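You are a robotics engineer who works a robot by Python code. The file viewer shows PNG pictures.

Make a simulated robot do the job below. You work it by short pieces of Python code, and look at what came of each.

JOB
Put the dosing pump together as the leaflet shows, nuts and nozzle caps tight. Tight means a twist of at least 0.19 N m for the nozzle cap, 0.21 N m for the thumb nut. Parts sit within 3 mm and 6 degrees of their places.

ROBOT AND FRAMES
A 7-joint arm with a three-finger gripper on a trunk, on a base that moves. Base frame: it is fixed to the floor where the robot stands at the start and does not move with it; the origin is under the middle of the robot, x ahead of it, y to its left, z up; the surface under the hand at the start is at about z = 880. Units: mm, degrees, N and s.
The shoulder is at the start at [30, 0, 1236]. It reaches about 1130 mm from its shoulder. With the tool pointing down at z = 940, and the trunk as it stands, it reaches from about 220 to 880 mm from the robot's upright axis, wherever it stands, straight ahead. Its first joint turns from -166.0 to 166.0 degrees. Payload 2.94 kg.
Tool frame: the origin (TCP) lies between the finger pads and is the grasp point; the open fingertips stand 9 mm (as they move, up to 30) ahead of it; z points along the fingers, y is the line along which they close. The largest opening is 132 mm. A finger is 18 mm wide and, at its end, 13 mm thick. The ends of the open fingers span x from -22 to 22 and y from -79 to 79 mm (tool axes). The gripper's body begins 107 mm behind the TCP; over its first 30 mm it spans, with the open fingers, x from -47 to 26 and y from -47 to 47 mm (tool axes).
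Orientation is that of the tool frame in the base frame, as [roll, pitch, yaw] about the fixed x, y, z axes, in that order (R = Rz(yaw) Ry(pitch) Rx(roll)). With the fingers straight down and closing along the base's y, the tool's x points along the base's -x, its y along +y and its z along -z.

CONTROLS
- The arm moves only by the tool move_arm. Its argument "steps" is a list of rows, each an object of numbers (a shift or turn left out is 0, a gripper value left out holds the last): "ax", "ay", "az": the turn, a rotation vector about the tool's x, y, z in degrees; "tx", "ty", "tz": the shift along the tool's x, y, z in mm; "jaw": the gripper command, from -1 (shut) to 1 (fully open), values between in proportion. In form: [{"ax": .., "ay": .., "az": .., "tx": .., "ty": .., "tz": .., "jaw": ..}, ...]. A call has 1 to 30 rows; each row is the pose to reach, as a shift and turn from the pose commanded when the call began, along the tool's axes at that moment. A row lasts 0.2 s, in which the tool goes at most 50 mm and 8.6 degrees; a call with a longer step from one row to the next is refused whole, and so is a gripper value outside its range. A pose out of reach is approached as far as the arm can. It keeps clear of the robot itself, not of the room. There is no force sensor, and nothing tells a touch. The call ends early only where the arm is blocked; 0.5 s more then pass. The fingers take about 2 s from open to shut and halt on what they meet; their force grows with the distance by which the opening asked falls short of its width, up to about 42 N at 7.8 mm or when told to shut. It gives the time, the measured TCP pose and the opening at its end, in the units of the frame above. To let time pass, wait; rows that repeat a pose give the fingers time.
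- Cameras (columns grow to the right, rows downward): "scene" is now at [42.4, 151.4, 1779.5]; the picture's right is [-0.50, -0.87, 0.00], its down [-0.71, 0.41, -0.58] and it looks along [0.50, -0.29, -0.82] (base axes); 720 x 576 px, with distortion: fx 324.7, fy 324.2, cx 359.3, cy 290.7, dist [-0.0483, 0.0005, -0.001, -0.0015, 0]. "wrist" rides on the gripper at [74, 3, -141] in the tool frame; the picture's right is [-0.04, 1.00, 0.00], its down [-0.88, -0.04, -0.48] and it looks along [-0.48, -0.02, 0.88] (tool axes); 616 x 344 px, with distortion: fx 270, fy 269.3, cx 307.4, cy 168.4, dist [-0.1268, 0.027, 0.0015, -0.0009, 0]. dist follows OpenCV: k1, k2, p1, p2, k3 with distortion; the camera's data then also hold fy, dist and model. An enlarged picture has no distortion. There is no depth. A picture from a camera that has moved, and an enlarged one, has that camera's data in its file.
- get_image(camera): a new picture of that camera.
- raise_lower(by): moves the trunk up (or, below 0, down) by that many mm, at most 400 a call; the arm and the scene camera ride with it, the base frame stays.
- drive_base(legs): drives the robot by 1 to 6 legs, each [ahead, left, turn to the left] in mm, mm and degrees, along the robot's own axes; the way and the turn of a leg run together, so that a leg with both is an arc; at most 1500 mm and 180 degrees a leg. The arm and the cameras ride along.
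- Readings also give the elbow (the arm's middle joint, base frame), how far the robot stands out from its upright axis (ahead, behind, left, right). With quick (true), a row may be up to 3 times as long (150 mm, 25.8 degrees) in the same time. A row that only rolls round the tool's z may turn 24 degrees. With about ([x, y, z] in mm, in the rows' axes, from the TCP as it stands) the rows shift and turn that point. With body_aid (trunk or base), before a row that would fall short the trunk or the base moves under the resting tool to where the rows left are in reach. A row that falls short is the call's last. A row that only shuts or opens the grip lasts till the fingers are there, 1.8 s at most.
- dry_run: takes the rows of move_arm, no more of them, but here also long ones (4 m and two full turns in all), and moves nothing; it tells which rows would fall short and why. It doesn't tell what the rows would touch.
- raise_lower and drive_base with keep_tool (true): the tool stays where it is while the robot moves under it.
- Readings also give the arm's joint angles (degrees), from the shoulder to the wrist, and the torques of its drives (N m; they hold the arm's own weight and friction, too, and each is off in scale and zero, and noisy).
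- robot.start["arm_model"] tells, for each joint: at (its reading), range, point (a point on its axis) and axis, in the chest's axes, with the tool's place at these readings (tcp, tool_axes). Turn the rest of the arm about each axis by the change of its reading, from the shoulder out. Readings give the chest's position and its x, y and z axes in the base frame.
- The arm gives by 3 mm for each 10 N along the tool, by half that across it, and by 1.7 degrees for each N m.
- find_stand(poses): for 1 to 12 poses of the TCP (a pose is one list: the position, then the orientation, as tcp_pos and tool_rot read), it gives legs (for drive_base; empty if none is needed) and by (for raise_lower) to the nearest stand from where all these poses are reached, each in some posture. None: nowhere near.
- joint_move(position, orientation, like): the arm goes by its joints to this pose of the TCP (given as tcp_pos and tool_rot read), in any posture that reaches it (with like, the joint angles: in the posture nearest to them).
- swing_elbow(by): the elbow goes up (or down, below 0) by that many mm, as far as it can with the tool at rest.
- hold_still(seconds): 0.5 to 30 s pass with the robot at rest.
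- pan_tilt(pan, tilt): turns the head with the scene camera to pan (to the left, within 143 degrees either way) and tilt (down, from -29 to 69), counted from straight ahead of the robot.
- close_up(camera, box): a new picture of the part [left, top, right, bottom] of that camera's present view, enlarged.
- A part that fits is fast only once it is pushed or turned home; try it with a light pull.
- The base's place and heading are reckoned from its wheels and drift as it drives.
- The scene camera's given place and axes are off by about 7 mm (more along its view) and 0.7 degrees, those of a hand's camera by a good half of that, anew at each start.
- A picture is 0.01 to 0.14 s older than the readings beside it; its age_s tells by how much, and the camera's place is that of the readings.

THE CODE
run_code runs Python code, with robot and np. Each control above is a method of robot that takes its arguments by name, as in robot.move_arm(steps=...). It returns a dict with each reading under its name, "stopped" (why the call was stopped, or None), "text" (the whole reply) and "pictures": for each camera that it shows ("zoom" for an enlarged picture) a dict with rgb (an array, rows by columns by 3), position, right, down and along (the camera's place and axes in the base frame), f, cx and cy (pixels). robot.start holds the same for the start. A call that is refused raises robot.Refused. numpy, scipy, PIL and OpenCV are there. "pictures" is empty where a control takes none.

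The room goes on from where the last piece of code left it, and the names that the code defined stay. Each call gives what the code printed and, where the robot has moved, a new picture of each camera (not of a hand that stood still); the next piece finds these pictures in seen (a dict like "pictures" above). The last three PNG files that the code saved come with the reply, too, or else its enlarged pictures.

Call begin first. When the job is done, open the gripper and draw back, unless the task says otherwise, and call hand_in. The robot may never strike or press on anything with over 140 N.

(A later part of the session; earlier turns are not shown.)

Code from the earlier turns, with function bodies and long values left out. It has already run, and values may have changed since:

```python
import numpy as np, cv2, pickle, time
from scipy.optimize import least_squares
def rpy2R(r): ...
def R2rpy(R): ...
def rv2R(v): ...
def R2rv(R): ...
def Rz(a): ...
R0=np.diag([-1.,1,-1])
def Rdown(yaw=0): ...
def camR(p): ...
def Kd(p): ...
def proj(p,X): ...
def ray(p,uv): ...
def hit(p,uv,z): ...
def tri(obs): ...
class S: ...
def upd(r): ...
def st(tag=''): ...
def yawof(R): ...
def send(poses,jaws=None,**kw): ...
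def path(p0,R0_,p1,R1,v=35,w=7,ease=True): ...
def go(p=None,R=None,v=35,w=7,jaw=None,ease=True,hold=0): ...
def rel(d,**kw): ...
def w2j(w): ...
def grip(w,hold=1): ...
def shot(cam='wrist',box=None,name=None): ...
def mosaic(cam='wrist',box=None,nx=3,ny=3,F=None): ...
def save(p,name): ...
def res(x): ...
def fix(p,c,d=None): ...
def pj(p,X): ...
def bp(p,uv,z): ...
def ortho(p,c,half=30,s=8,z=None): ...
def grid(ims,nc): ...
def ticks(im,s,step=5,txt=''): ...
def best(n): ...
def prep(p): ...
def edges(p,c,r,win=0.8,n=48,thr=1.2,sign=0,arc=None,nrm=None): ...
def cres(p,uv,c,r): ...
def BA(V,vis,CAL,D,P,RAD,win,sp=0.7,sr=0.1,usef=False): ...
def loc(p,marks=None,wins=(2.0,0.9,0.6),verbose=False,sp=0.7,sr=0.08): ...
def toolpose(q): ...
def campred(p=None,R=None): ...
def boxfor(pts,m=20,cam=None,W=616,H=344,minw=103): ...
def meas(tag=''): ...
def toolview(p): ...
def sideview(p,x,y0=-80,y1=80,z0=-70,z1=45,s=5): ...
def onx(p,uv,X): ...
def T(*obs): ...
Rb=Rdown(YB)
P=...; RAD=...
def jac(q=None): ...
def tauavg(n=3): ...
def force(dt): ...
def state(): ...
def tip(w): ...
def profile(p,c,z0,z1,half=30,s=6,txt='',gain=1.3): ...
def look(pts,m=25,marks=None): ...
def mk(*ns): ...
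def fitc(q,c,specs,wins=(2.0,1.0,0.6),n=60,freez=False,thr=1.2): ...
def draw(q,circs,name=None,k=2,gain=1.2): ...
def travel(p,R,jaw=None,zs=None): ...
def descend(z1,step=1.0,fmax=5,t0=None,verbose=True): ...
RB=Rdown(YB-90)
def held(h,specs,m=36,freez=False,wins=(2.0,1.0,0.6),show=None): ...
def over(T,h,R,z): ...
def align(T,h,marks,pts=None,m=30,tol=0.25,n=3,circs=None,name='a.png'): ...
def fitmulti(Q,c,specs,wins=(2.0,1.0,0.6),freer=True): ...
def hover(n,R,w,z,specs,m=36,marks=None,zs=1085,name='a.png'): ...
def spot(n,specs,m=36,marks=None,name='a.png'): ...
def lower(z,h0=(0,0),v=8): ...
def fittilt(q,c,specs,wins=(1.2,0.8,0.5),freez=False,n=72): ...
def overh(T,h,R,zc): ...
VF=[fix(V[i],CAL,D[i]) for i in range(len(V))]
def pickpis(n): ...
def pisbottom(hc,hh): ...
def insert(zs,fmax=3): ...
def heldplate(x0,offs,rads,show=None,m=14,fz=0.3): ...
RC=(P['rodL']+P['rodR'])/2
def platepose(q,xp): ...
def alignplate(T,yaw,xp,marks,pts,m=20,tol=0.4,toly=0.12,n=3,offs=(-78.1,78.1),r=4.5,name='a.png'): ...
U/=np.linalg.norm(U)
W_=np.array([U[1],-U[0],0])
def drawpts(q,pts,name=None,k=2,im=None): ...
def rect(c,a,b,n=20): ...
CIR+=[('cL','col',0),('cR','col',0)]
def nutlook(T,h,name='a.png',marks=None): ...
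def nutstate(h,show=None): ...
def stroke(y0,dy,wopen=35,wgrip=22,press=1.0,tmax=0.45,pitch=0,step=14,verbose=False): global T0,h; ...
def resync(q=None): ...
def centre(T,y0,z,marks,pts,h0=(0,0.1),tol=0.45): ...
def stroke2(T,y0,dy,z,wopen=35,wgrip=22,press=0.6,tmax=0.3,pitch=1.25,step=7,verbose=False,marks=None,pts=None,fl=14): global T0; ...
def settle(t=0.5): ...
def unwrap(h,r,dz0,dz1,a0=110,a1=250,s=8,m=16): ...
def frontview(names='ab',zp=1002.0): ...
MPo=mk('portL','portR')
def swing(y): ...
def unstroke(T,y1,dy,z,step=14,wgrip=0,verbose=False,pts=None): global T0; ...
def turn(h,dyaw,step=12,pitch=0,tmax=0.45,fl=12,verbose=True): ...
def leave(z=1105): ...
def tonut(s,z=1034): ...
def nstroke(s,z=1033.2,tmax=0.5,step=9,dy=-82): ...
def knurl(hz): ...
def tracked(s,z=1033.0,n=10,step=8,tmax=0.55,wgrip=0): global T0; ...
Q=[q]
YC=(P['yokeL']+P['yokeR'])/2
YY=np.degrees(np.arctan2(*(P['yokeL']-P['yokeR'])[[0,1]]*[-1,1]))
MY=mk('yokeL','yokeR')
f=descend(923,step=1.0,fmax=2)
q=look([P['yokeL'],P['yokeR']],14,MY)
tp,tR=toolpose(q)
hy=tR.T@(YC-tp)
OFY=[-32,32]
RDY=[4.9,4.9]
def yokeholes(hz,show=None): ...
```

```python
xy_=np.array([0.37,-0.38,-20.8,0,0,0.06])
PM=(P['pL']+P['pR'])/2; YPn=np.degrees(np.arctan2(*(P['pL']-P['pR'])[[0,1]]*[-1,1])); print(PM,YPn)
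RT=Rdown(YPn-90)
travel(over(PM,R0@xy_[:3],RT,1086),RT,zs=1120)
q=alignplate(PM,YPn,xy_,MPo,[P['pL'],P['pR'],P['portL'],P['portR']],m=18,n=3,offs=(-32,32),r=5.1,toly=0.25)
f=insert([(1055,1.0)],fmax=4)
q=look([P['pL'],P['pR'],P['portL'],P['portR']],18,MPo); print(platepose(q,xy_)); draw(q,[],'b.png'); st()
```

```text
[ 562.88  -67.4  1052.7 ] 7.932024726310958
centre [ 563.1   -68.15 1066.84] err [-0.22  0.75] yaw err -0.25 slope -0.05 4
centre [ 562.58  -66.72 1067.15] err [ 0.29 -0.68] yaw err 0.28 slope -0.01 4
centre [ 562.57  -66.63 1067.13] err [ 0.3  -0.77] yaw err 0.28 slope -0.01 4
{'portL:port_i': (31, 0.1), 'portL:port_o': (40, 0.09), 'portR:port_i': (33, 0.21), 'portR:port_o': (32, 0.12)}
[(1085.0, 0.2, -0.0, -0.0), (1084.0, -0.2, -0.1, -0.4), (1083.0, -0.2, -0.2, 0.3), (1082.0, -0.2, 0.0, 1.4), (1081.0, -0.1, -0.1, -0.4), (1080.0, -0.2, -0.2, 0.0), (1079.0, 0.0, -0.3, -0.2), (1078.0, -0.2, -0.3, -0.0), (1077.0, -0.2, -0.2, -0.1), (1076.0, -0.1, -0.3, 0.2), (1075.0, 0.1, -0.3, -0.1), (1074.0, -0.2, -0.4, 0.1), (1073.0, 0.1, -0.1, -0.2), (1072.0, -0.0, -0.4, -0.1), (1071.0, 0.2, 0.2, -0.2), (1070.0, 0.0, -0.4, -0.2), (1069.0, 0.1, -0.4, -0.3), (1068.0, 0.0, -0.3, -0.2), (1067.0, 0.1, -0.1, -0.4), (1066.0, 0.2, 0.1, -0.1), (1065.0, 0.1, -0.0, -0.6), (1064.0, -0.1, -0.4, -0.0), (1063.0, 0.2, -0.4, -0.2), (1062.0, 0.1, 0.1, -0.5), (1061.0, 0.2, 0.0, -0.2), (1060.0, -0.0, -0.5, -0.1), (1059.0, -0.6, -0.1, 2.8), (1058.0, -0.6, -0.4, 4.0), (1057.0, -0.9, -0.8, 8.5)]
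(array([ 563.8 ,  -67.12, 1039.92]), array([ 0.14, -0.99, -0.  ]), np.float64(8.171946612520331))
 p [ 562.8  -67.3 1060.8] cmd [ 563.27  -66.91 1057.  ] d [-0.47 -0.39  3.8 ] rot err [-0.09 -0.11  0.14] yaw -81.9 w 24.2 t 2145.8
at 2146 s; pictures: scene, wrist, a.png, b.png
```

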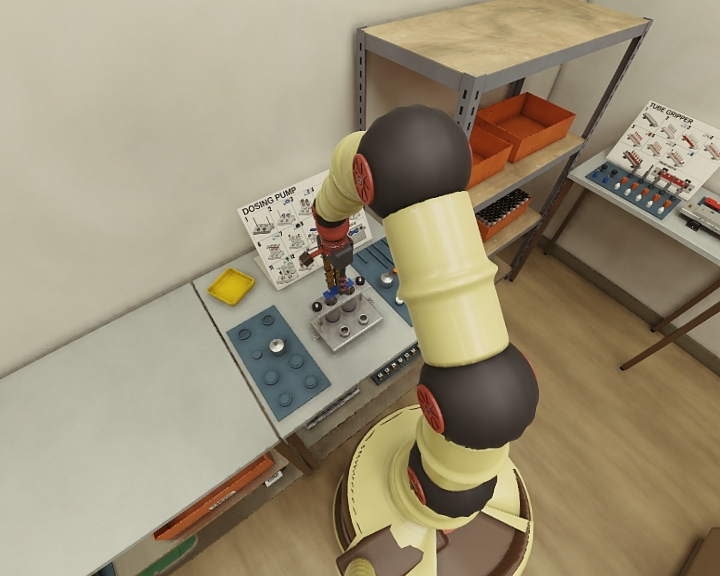

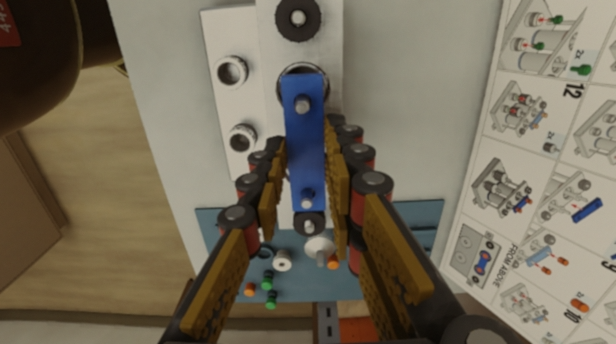

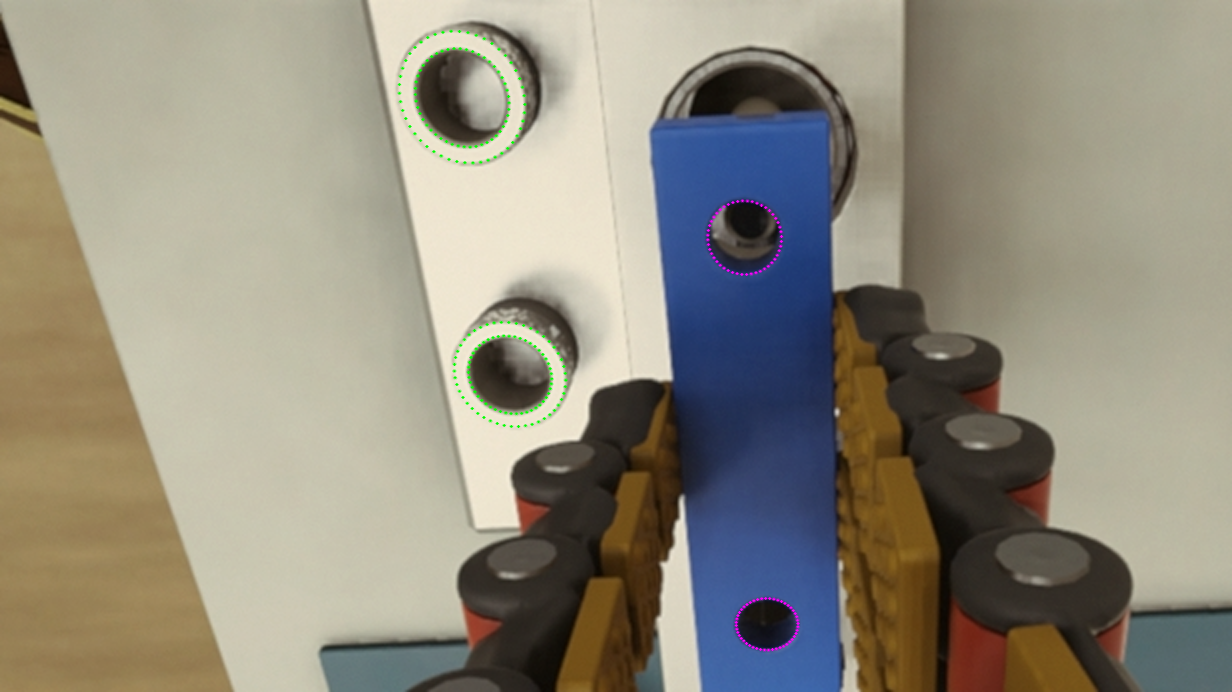

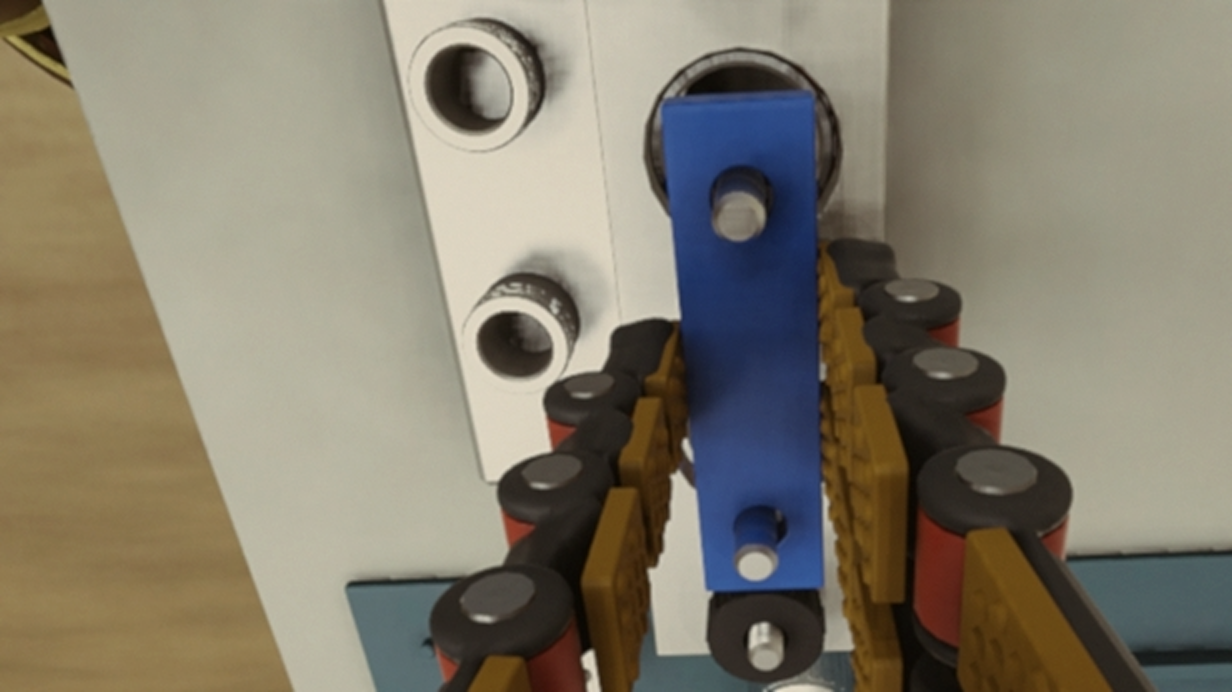

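```python
rel([-0.5,0,3]); grip(36); settle(0.6); rel([0,0,25],v=8)
Q=[]
for R in [RB,Rb]:
    go([RC[0],RC[1],1110],R,jaw=w2j(90),hold=1); settle()
    q=look([P['pL'],P['pR'],P['portL'],P['portR']],18,MPo); Q.append(q)
    v=shot('wrist',boxfor([P['pL'],P['pR']],14)); v.update({k:q[k] for k in('position','right','down','along')}); Q[-1]=v
cs=[]
for n in 'LR':
    r_=fitmulti(Q,P['p'+n],[(0,3.02,0)],wins=(1.2,0.8,0.5),freer=False); P['p'+n]=r_[0]; print('pin',r_); cs+=[(P['p'+n],3,1)]
save(grid([draw(q,cs,k=1) for q in Q],2),'b.png')
resync(q); go(None,Rb)
MS=mk('seatA','seatB'); small=['orA','orB','valveA','valveB','seatA','seatB','nozR']; Z={n:[] for n in small}
for p,yaw in [([480,-335,1010],0),([560,-300,1010],-90),([560,-370,1010],90)]:
    travel(p,Rdown(yaw),jaw=1,zs=1110 if yaw==0 else 1010); settle()
    q=look([P['seatA'],P['seatB']],20,MS); print(yaw,q['d'],q.get('fit'))
    for n in small:
        u=proj(campred(),P[n])[0]
        if 15<u[0]<600 and 15<u[1]<300:
            v=shot('wrist',boxfor([P[n]-[0,0,8]],22 if n!='nozR' else 50)); v.update({k:q[k] for k in('position','right','down','along')}); Z[n].append(v)
save(grid([cv2.resize(draw(v,[(P[n],7 if n[0] in 'ov' else 4.5)],k=1),None,fx=0.75,fy=0.75) for n in small[:4] for v in Z[n]],3),'a.png'); print({n:len(Z[n]) for n in Z})
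```

```text
pin (array([ 558.73,  -35.8 , 1053.9 ]), array([3.02]), 0.05647018757291944, 103)
pin (array([ 567.39,  -98.71, 1052.97]), array([3.1]), 0.06563213916247723, 116)
resync by [-0.13  0.05  0.31] [ 0.03 -0.01 -0.08] read [-0.73 -0.08  0.8 ]
0 [-0.03 -0.55 -0.65 -0.07 -0.01  0.07] {'seatA:seat_o': (39, 0.09), 'seatA:seat_i': (40, 0.14), 'seatB:seat_o': (40, 0.11), 'seatB:seat_i': (40, 0.14)}
-90 [-0.64  0.03 -0.29 -0.01  0.02 -0.09] {'seatA:seat_o': (37, 0.06), 'seatA:seat_i': (40, 0.06), 'seatB:seat_o': (39, 0.08), 'seatB:seat_i': (40, 0.11)}
90 [-0.06  0.19 -0.43 -0.03 -0.01 -0.01] {'seatA:seat_o': (39, 0.14), 'seatA:seat_i': (40, 0.06), 'seatB:seat_o': (40, 0.07), 'seatB:seat_i': (40, 0.1)}
{'orA': 3, 'orB': 3, 'valveA': 3, 'valveB': 3, 'seatA': 3, 'seatB': 3, 'nozR': 3}
at 2175 s; pictures: scene, wrist, b.png, a.png
```

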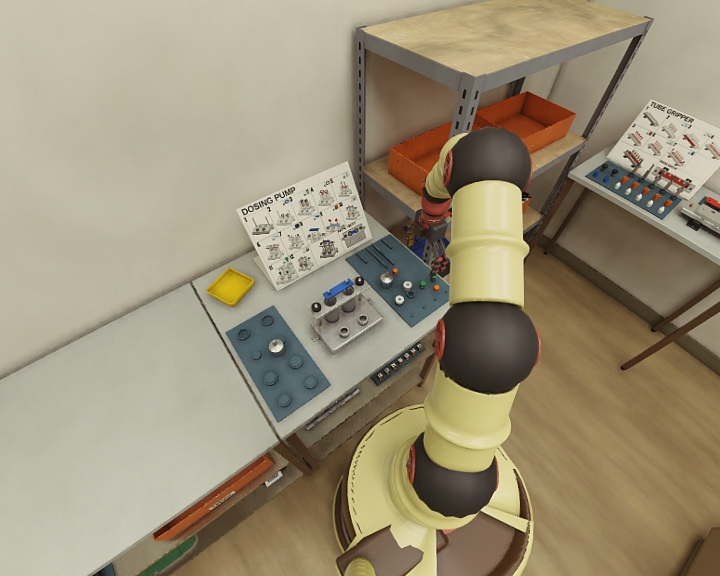

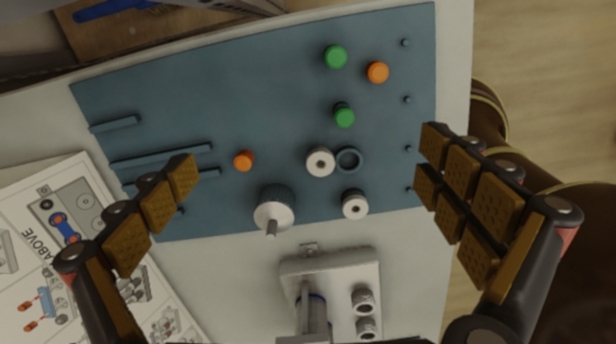

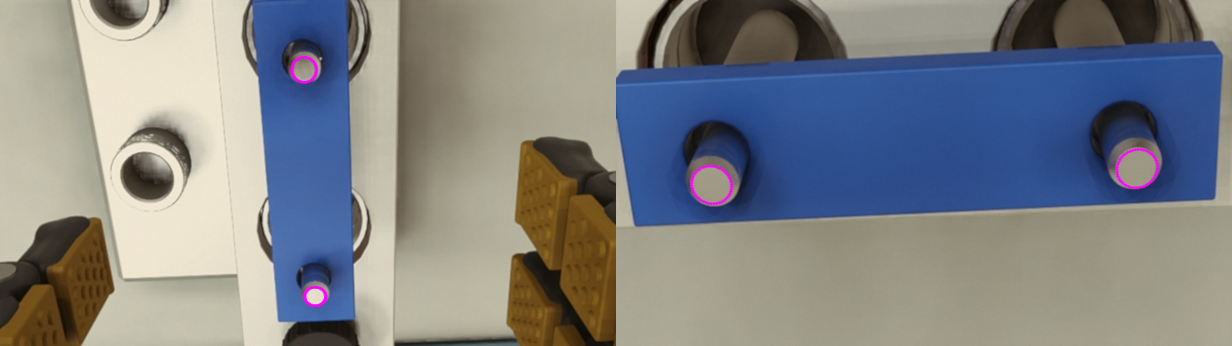

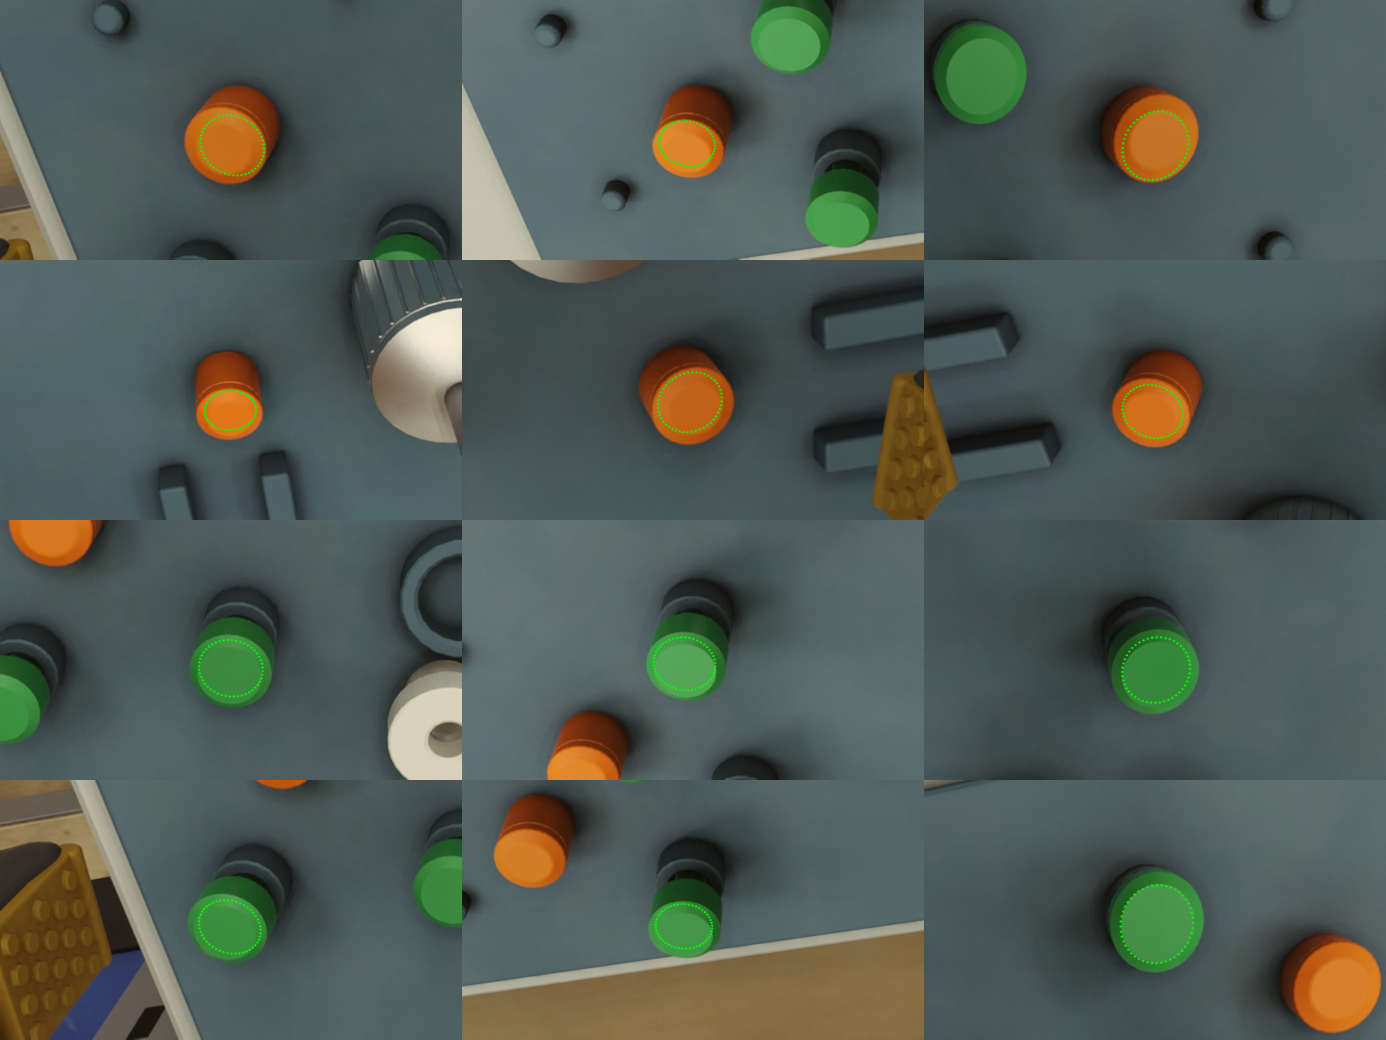

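```python
def fitmulti(Q,c,specs,wins=(2.0,1.0,0.6),freer=True,thr=1.2):
    c=np.array(c,float); rs=np.array([s[1] for s in specs],float)
    for win in wins:
        E=[(q,i,edges(q,c+[0,0,s[0]],rs[i],win,n=60,sign=s[2],thr=thr)) for q in Q for i,s in enumerate(specs)]; E=[t for t in E if len(t[2])>=5]
        f=lambda x: np.concatenate([cres(q,e,x[:3]+[0,0,specs[i][0]],x[3+i]) for q,i,e in E]+[(x[3:]-[s[1] for s in specs])*(0.5 if freer else 50)])
        s_=least_squares(f,np.r_[c,rs],loss='cauchy',f_scale=win/4); c=s_.x[:3]; rs=s_.x[3:]
    return c,rs,round(float(np.median(abs(s_.fun))),2),len(s_.fun)
for n in ['orA','orB','valveA','valveB']:
    a=fitmulti(Z[n],P[n],[(0,9,-1)],wins=(2,1,0.5,0.3)); b=fitmulti(Z[n],a[0]+[0,0,1],[(0,7,-1)],wins=(0.8,0.5,0.3),thr=0.25); print(n,a,b); P[n]=a[0]
for n in ['seatA','seatB']: print(n,fitmulti(Z[n],P[n],[(0,14.1,-1)],wins=(0.6,0.3)),fitmulti(Z[n],P[n],[(0,4.55,1)],wins=(0.6,0.3)))
print(fitmulti(Z['nozR'],P['nozR'],[(0,4.1,-1)],wins=(1.5,0.8,0.4)),fitmulti(Z['nozR'],P['nozR']-[0,0,32],[(0,21.3,-1)],wins=(2,1,0.5)))
save(grid([profile(Z[n][i],P[n],870,920,half=16,s=10,txt=n) for n,i in [('orB',0),('valveB',1),('valveA',1),('seatB',0)]]+[profile(Z['nozR'][0],P['nozR'],860,960,half=30,s=5,txt='noz')],5),'a.png')
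```

```text
orA (array([ 495.67, -404.14,  902.55]), array([8.94]), 0.03, 176) (array([ 495.71, -404.17,  904.34]), array([5.8]), 0.06, 155)
orB (array([ 628.08, -320.34,  902.52]), array([8.97]), 0.03, 173) (array([ 627.95, -320.42,  903.88]), array([6.15]), 0.09, 91)
valveA (array([ 526.6 , -366.99,  913.39]), array([8.98]), 0.04, 143) (array([ 526.66, -367.02,  915.42]), array([6.95]), 0.05, 144)
valveB (array([ 533.97, -419.49,  913.47]), array([9.]), 0.03, 128) (array([ 533.99, -419.49,  915.58]), array([6.98]), 0.03, 147)
seatA (array([ 511.92, -261.96,  908.69]), array([13.99]), 0.03, 176) (array([ 511.93, -261.97,  908.22]), array([4.7]), 0.03, 181)
seatB (array([ 548.82, -319.15,  908.87]), array([13.99]), 0.05, 177) (array([ 548.83, -319.17,  908.38]), array([4.72]), 0.04, 180)
(array([ 599.63, -265.41,  952.11]), array([4.05]), 0.03, 172) (array([ 599.58, -265.4 ,  923.06]), array([21.08]), 0.04, 160)
at 2175 s; pictures: a.png
```

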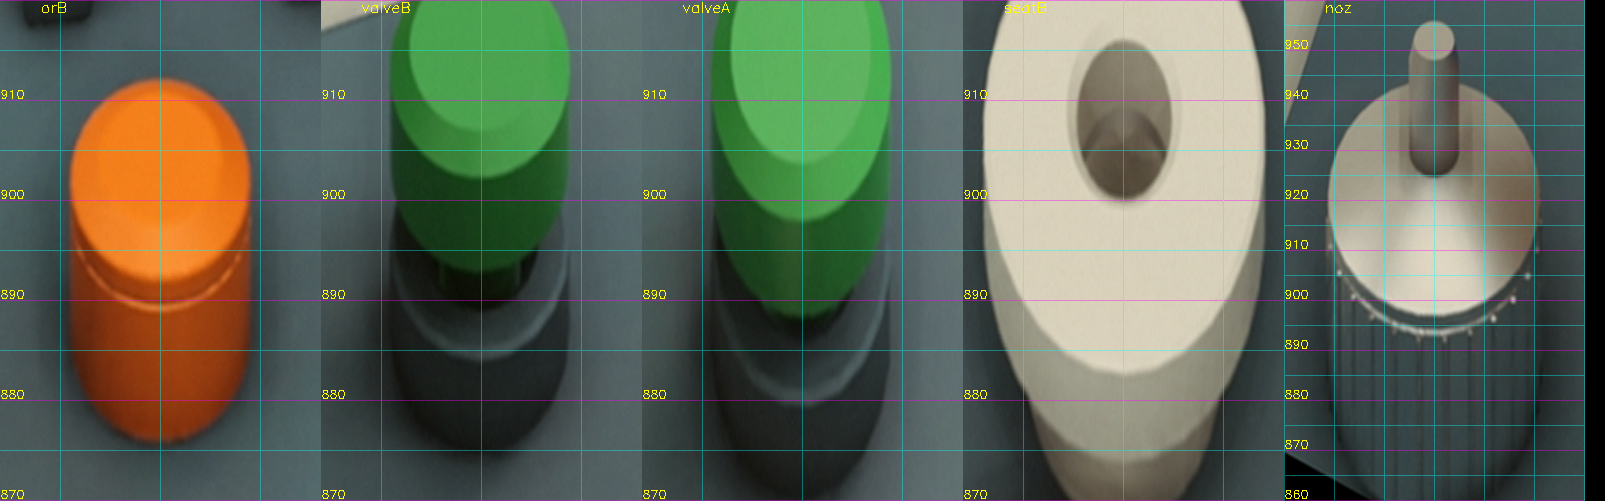

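```python
v=Z['orB'][1]; rails=bp(v,(np.array([(826,316),(826,350),(826,442),(826,473)])-[462,260])/0.75,896.4); print(rails)
def clear(c,z,yaw,w,obs):
    """least gap of the fingers to upright round obstacles (x,y,r,ztop)"""
    R=Rdown(yaw); best=99
    for x,y,r,zt in obs:
        d=R.T@np.array([x-c[0],y-c[1],0])
        if zt<z-29.5: continue
        th=13.5 if zt<z-9 else 20
        for hx,sg in ((23,1),(10,-1)):
            dx=max(abs(d[0])-hx,0); yy=d[1]*sg; dy=max(w/2-yy,yy-w/2-th,0)
            best=min(best,np.hypot(dx,dy)-r)
    return best
pegs=bp(VF[4],[(876,194),(991,171),(766,217),(659,239)],892); print(pegs)
OBS={'nozR':[(599.6,-265.4,21.8,930)],'orA':[(*P['orA'][:2],9,904.4)],'orB':[(*P['orB'][:2],9,904.4)],'valveA':[(*P['valveA'][:2],9,915.5)],'valveB':[(*P['valveB'][:2],9,915.5)],
 'seatA':[(*P['seatA'][:2],14,909)],'seatB':[(*P['seatB'][:2],14,909)],'hold':[(518.5,-314.1,15,896)],'pegs':[(*p[:2],3.5,893) for p in pegs],
 'rails':[(*(p+W_*k)[:2],1.5,896.4) for p in rails for k in range(0,60,3)]}
def bestyaw(n,z,w,skip=()):
    obs=[o for k,v in OBS.items() if k!=n and k not in skip for o in v]
    r=[(round(clear(P[n],z,y,w,obs),1),y) for y in range(-135,150,15)]; print(n,[(y,float(c)) for c,y in r])
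bestyaw('orB',915,27); bestyaw('orA',915,27); bestyaw('seatA',926,38,('orA','orB')); bestyaw('seatB',926,38,('orA','orB','seatA')); bestyaw('valveA',931,28,('orA','orB','seatA','seatB')); bestyaw('valveB',931,28,('orA','orB','seatA','seatB','valveA'))
```

```text
[[ 657.33 -303.25  896.4 ]
 [ 658.33 -310.92  896.4 ]
 [ 661.19 -332.83  896.4 ]
 [ 662.21 -340.61  896.4 ]]
[[ 454.7  -323.55  892.  ]
 [ 447.6  -271.22  892.  ]
 [ 462.15 -375.32  892.  ]
 [ 469.47 -427.34  892.  ]]
orB [(-135, 3.6), (-120, -1.2), (-105, -1.5), (-90, 0.8), (-75, 0.3), (-60, 2.4), (-45, -0.4), (-30, -1.5), (-15, -0.7), (0, 0.3), (15, 5.1), (30, 6.5), (45, 3.7), (60, -0.5), (75, 2.3), (90, 1.8), (105, 3.2), (120, 2.4), (135, 3.3)]
orA [(-135, -4.6), (-120, -1.7), (-105, -1.5), (-90, -4.2), (-75, -7.3), (-60, 0.4), (-45, 4.4), (-30, 2.8), (-15, 1.4), (0, -0.3), (15, 6.2), (30, 6.5), (45, -1.4), (60, -1.7), (75, -1.5), (90, -3.3), (105, 0.8), (120, 3.8), (135, 4.4)]
seatA [(-135, 20.0), (-120, 15.2), (-105, 14.9), (-90, 20.4), (-75, 23.1), (-60, 20.7), (-45, 24.4), (-30, 32.9), (-15, 28.5), (0, 22.5), (15, 20.0), (30, 21.4), (45, 20.3), (60, 21.0), (75, 25.7), (90, 26.9), (105, 25.8), (120, 29.1), (135, 29.7)]
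seatB [(-135, 17.6), (-120, 23.9), (-105, 20.2), (-90, 11.1), (-75, 6.9), (-60, 10.0), (-45, 9.9), (-30, 11.1), (-15, 6.9), (0, 9.6), (15, 16.2), (30, 24.2), (45, 30.6), (60, 28.9), (75, 21.6), (90, 15.9), (105, 8.5), (120, 4.0), (135, 8.1)]
valveA [(-135, 8.3), (-120, 10.5), (-105, 16.8), (-90, 21.2), (-75, 27.0), (-60, 30.2), (-45, 23.6), (-30, 17.8), (-15, 14.8), (0, 16.0), (15, 16.1), (30, 14.8), (45, 17.5), (60, 23.2), (75, 29.8), (90, 27.4), (105, 21.6), (120, 17.2), (135, 10.8)]
valveB [(-135, 99.0), (-120, 99.0), (-105, 99.0), (-90, 99.0), (-75, 99.0), (-60, 99.0), (-45, 99.0), (-30, 99.0), (-15, 99.0), (0, 99.0), (15, 99.0), (30, 99.0), (45, 99.0), (60, 99.0), (75, 99.0), (90, 99.0), (105, 99.0), (120, 99.0), (135, 99.0)]
at 2175 s; pictures: none, as the robot has not moved
```

```python
st()
SO=[(0,8.96,-1)]
def picksmall(n,yaw,wo,wg,z,specs,zs=1010,zh=950,lift=20,m=16):
    ok=hover(n,Rdown(yaw),wo,zh,specs,m=24,zs=zs,name=None); assert ok
    ez=S.e[2]
    lower(z+6,(-0.2,0.1)); ok=spot(n,specs,m=m,name=None); assert ok; ez=(ez+S.e[2])/2
    if np.hypot(S.h[0]+0.2,S.h[1]-0.1)>0.6: rel(S.cR@np.array([S.h[0]+0.2,S.h[1]-0.1,0])*0.8)
    f=descend(z-ez*0.7,step=2,fmax=2)
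    if f[2]>2: rel([0,0,1.5])
    spot(n,specs,m=m,name='b.png'); h=S.h.copy(); h[2]-=(S.e[2]-ez)/2
    assert np.hypot(h[0],h[1])<2
    grip(wg); settle(0.8); st(); t0=tauavg(1); rel([0,0,4],v=2); print('F',force(tauavg(1)-t0)); rel([0,0,lift],v=6,hold=1); settle()
    h,_=held(h,specs,m=m,show='a.png'); held(h,specs,m=m,freez=True)
    return h
h=picksmall('orB',24,27,11,915.3,SO)
```

```text
p [ 558.2 -370.9 1010.4] cmd [ 560. -370. 1010.] d [-1.8 -0.9  0.4] rot err [0.1 0.  0. ] yaw 90.0 w 131.7 t 2175.3
orB at [ 627.45 -319.32  902.52] moved [-0.63  1.02  0.  ] [(59, 0.03, 0.04)] true-cmd [-0.4   0.29  1.03] in tool [-0.12  0.58 48.51]
orB at [ 627.86 -319.09  902.52] moved [-0.22  1.25  0.  ] [(58, 0.02, 0.06)] true-cmd [-1.05  0.58  1.  ] in tool [-1.13 -0.27 19.78]
[(919.3, -0.1, -0.2, -0.1), (917.3, 0.3, -0.1, -0.5), (915.3, 0.3, 0.0, -0.3), (914.6, 0.2, 0.2, -0.7)]
orB at [ 628.41 -319.9   902.52] moved [0.33 0.44 0.  ] [(58, -0.0, 0.05)] true-cmd [ 0.16 -0.43  0.77] in tool [ 0.16  0.51 12.84]
 p [ 627.5 -320.2  915.5] cmd [ 628.61 -319.9   914.59] d [-1.11 -0.3   0.91] rot err [ 0.13 -0.05 -0.1 ] yaw 23.9 w 16.5 t 2191.6
F [-0.04  0.17  0.03]
held [-0.12  0.42 12.97] [(52, -0.11, 0.14)]
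held [-1.    0.3  14.68] [(52, 0.0, 0.07)]
at 2196 s; pictures: scene, wrist, b.png, a.png
```

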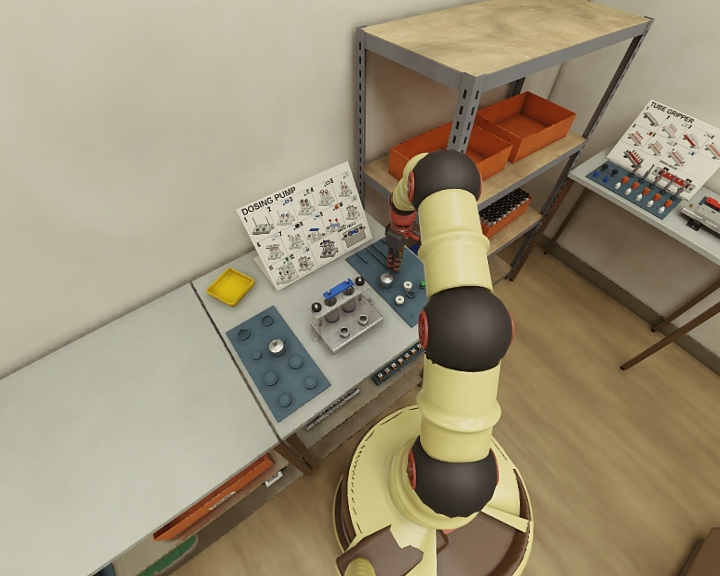

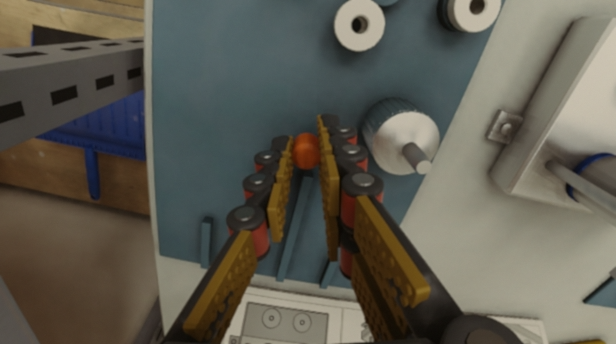

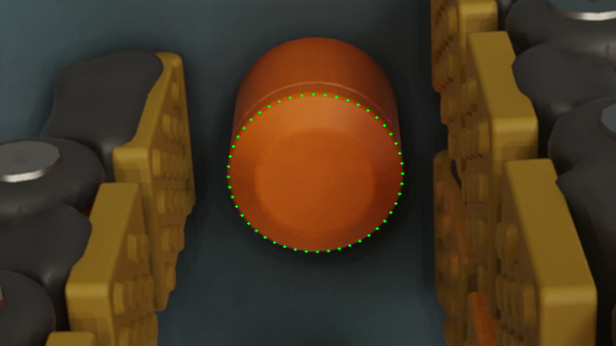

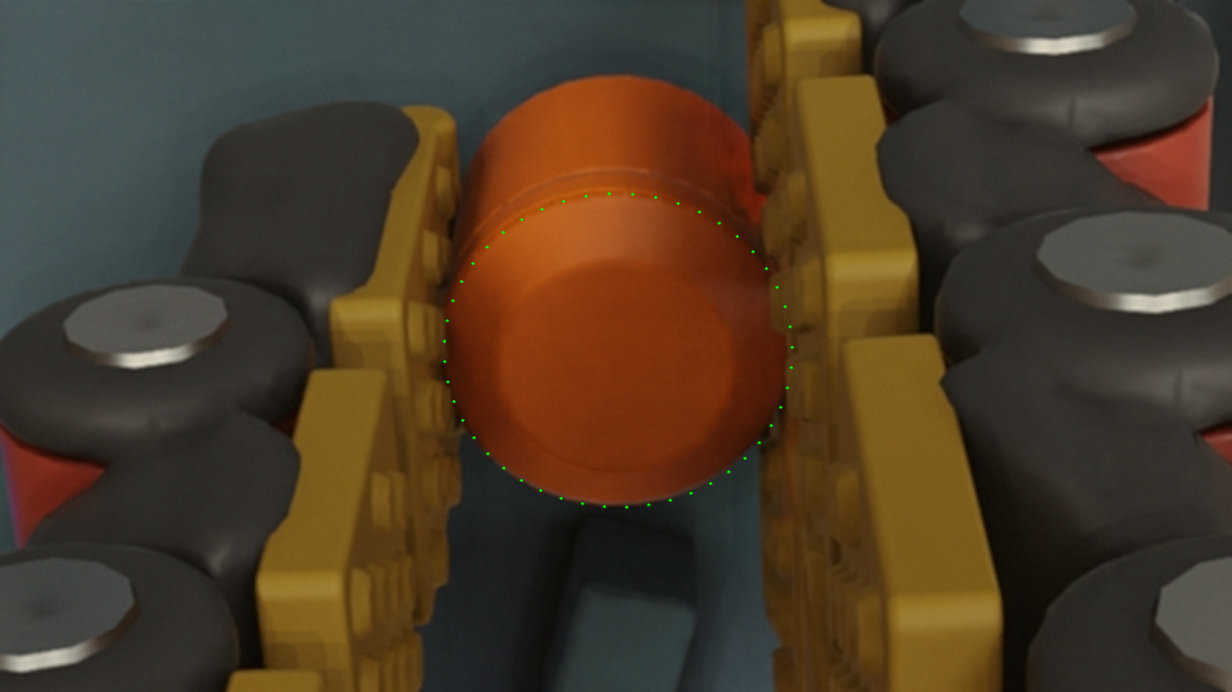

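```python
RAD['pin']=3.03; CIR+=[('pL','pin',0),('pR','pin',0)]; P['pL'][2]=P['pR'][2]=1053.2
travel(overh(P['pR'],h,RB,1075),RB,zs=1115)
q=align(P['pR'],h,MPo,[P['pL'],P['pR'],P['portL'],P['portR']],16,circs=[(0,8.96),(-16.5,8.96)],tol=0.4)
f=insert([(1066,1.0)],fmax=4)
def chk(h,name='b.png',pts=None):
    q=look(pts or [P['pL'],P['pR'],P['portL'],P['portR']],16,MPo); tp,tR=toolpose(q); print('true',tp,'part',tp+tR@h,'true-cmd',tp-S.cp)
    if name: draw(q,[],name,k=1)
    return q
chk(h); held(h,SO,m=16,show='c.png');
```

```text
part at [ 569.84  -97.95 1075.7 ] err [-2.46 -0.75] true-cmd [2.44 0.76 0.7 ] tilt [-0.03 -0.06  0.24] marks 4
part at [ 566.1   -99.33 1075.6 ] err [1.29 0.62] true-cmd [1.13 0.15 0.6 ] tilt [-0.07 -0.16  0.16] marks 4
part at [ 567.27  -99.05 1075.47] err [0.12 0.34] true-cmd [ 1.   -0.19  0.47] tilt [-0.09 -0.2   0.29] marks 4
{'portL:port_i': (32, 0.08), 'portL:port_o': (40, 0.06), 'portR:port_i': (34, 0.09), 'portR:port_o': (35, 0.12)}
[(1087.0, 0.3, -0.0, -0.1), (1086.0, 0.1, 0.2, 0.1), (1085.0, 0.2, 0.1, -0.3), (1084.0, -0.1, 0.3, 0.3), (1083.0, 0.1, 0.3, -0.7), (1082.0, 0.3, 0.2, 0.1), (1081.0, 0.3, -0.0, -0.1), (1080.0, 0.2, -0.0, -0.1), (1079.0, 0.3, 0.6, -0.7), (1078.0, 0.2, 0.0, -0.0), (1077.0, 0.2, -0.0, -0.3), (1076.0, 0.2, -0.2, -0.5), (1075.0, 0.4, 0.1, -0.4), (1074.0, 0.7, 0.3, -0.4), (1073.0, 0.4, 0.1, -0.2), (1072.0, 0.2, -0.1, -0.5), (1071.0, 0.5, -0.0, -0.4), (1070.0, 0.5, -0.1, -0.4), (1069.0, 0.3, 0.0, -0.5), (1068.0, 0.2, -0.0, -0.6), (1067.0, 0.4, -0.1, 0.9), (1066.0, 0.3, -0.4, 4.4)]
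true [ 566.49  -98.9  1069.16] part [ 566.97  -99.01 1056.2 ] true-cmd [ 0.71 -0.13  3.16]
held [-0.24  0.25 12.97] [(46, -0.11, 0.12)]
at 2230 s; pictures: scene, wrist, a.png, b.png, c.png
```

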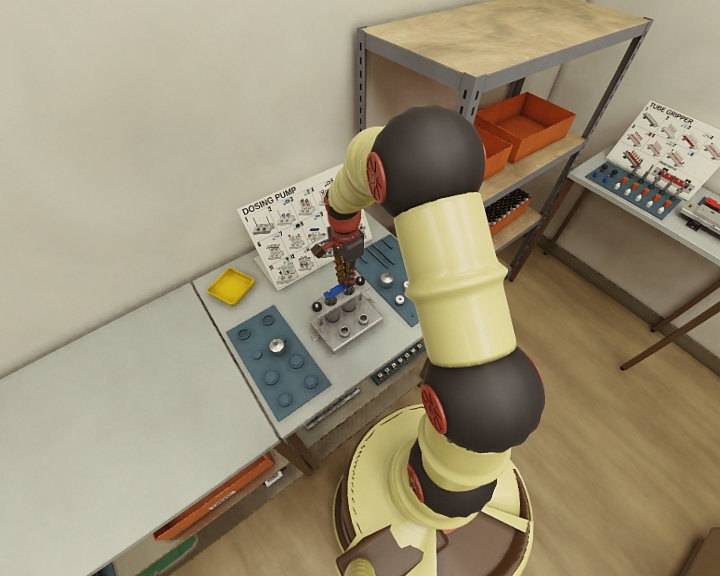

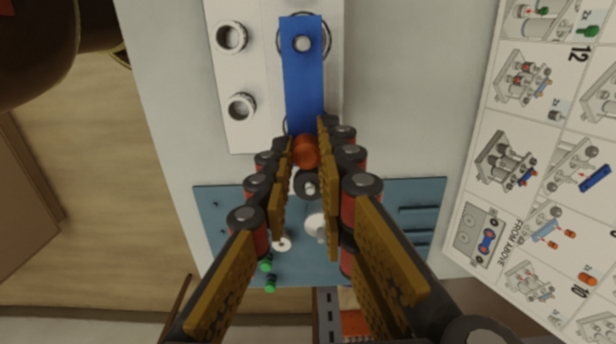

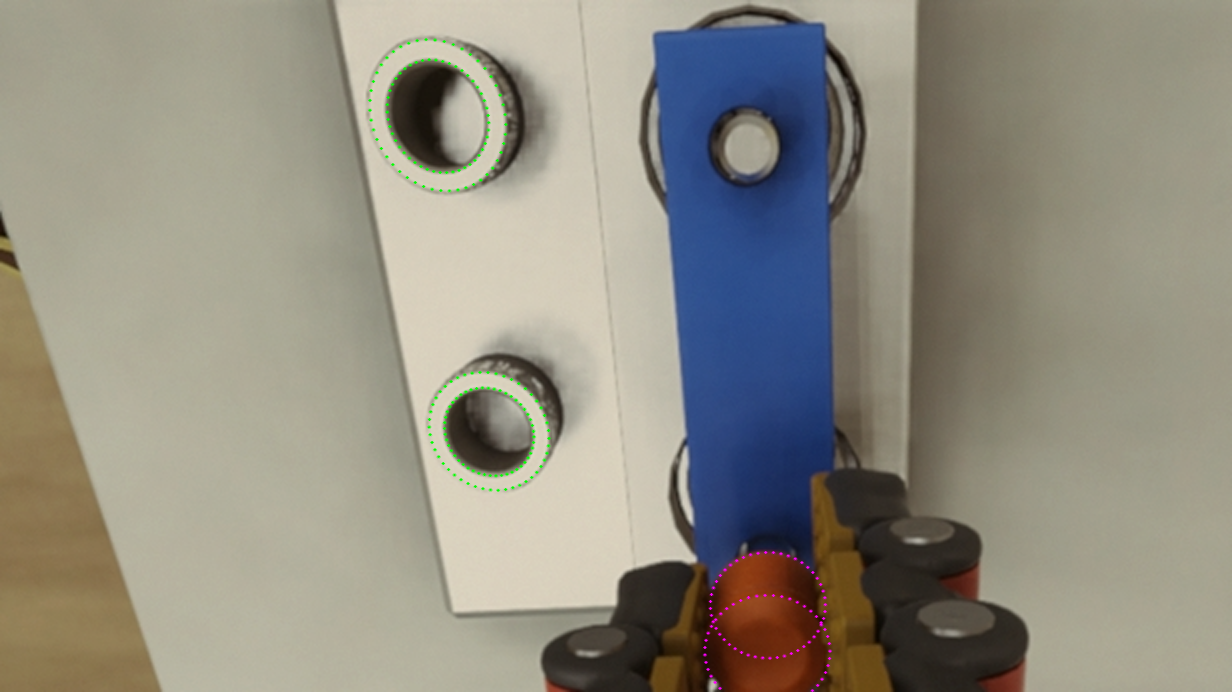

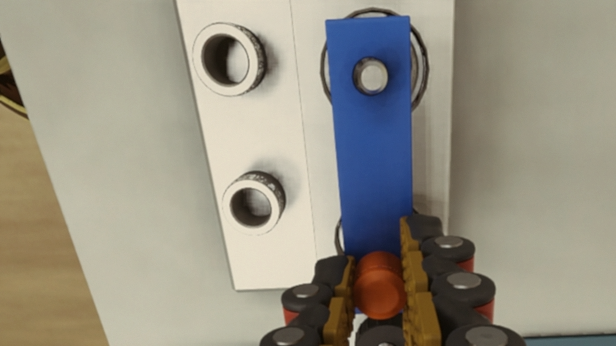

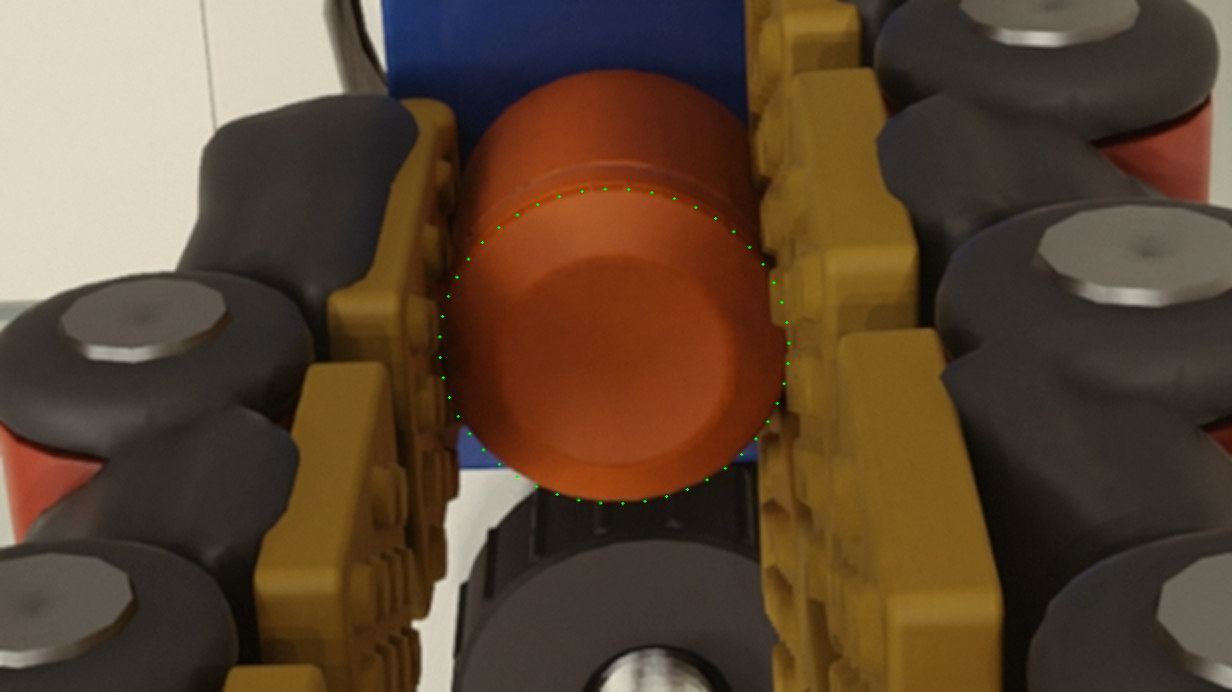

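```python
t0=S.t0.copy()
def yk(): 
    q=look([P['pL'],P['pR'],P['portL'],P['portR']],16,MPo); tp,tR=toolpose(q)
    v=shot('wrist',boxfor([P['pR']+U*14-[0,0,10]],20)); return tp,v
f=descend(1061,step=1.0,fmax=14,t0=t0); tp1,v1=yk(); print(tp1); held(h,SO,m=16)
go([S.cp[0],S.cp[1],1068],v=2); print(force(tauavg(2)-t0))
for k in range(3):
    rel([0,0,1.2]); print(S.cp[2],force(tauavg(2)-t0))
tp2,v2=yk(); print(tp2)
s2=shot('scene',[320,270,380,318]); save(np.hstack([v1['rgb'],v2['rgb']]),'a.png'); save(s2,'b.png')
```

```text
[(1065.0, 0.7, -0.3, 5.6), (1064.0, -0.8, -0.4, 9.5), (1063.0, -0.7, 0.4, 11.5), (1062.0, -1.2, 0.1, 14.5)]
[ 567.53  -99.   1069.19]
held [-0.31  0.31 12.97] [(46, -0.09, 0.1)]
[ 1.18 -0.09  1.23]
1069.2 [ 0.55 -0.54 -0.98]
1070.4 [ 0.45  0.01 -0.88]
1071.6000000000001 [ 0.34 -0.11 -1.1 ]
[ 567.19  -98.74 1072.35]
at 2241 s; pictures: scene, wrist, a.png, b.png
```

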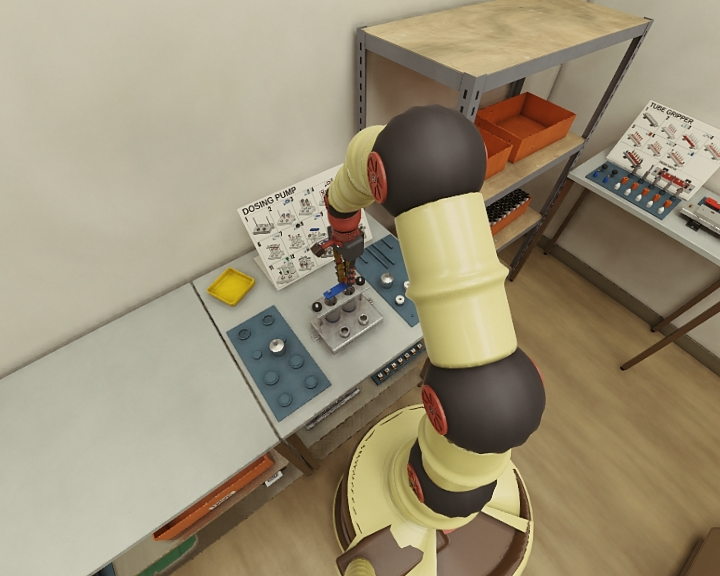

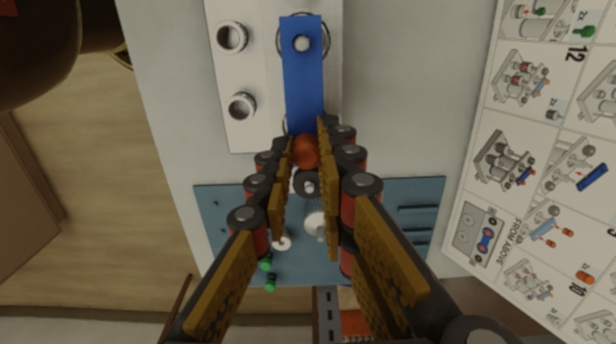

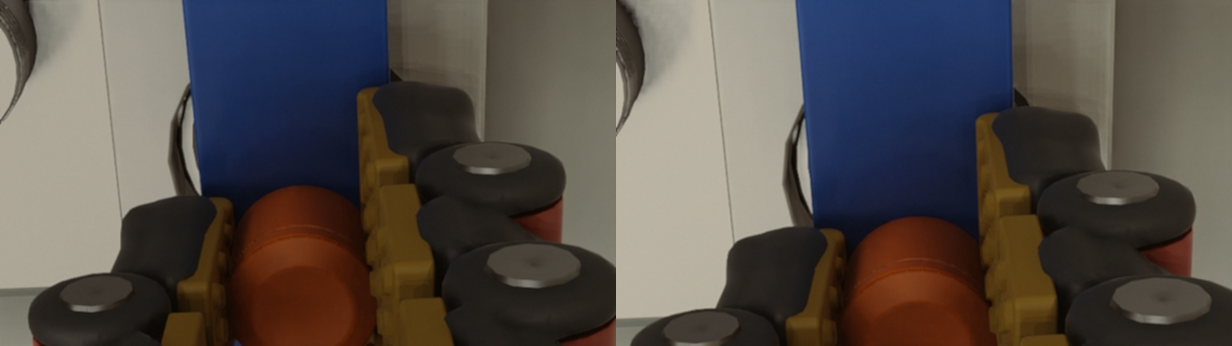

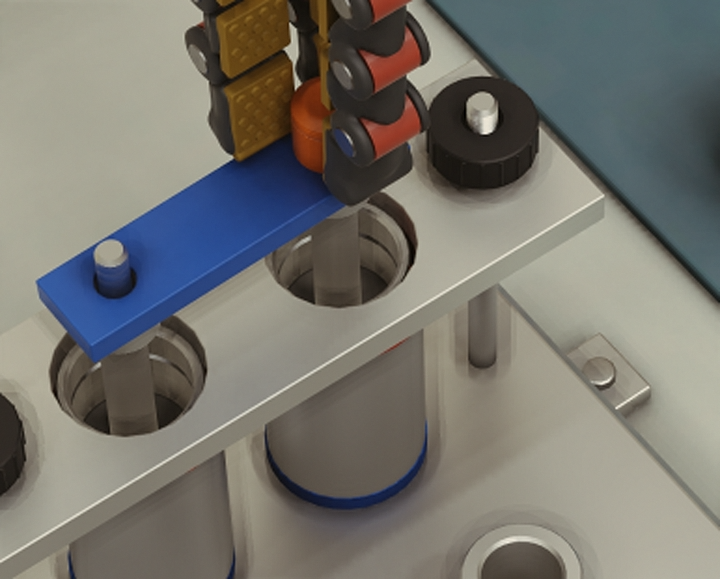

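```python
f=descend(1064,step=1.2,fmax=8,t0=t0); tp3,v3=yk(); print(tp3)
s3=shot('scene',[320,270,380,318])
d=np.clip(abs(s3['rgb'].astype(float)-s2['rgb'])*3,0,255)
save(np.hstack([s2['rgb'][:330,:560],s3['rgb'][:330,:560],d[:330,:560]]),'a.png')
```

```text
[(1070.4, 0.1, -0.1, -0.8), (1069.2, 0.8, -0.0, -0.9), (1068.0, 0.0, -0.2, 0.3), (1066.8, -0.4, 0.3, 3.3), (1065.6, -0.8, 0.3, 5.5), (1064.4, -0.4, 0.2, 7.8), (1064.0, -0.3, 0.3, 7.1)]
[ 567.13  -98.94 1068.6 ]
at 2247 s; pictures: scene, wrist, a.png
```

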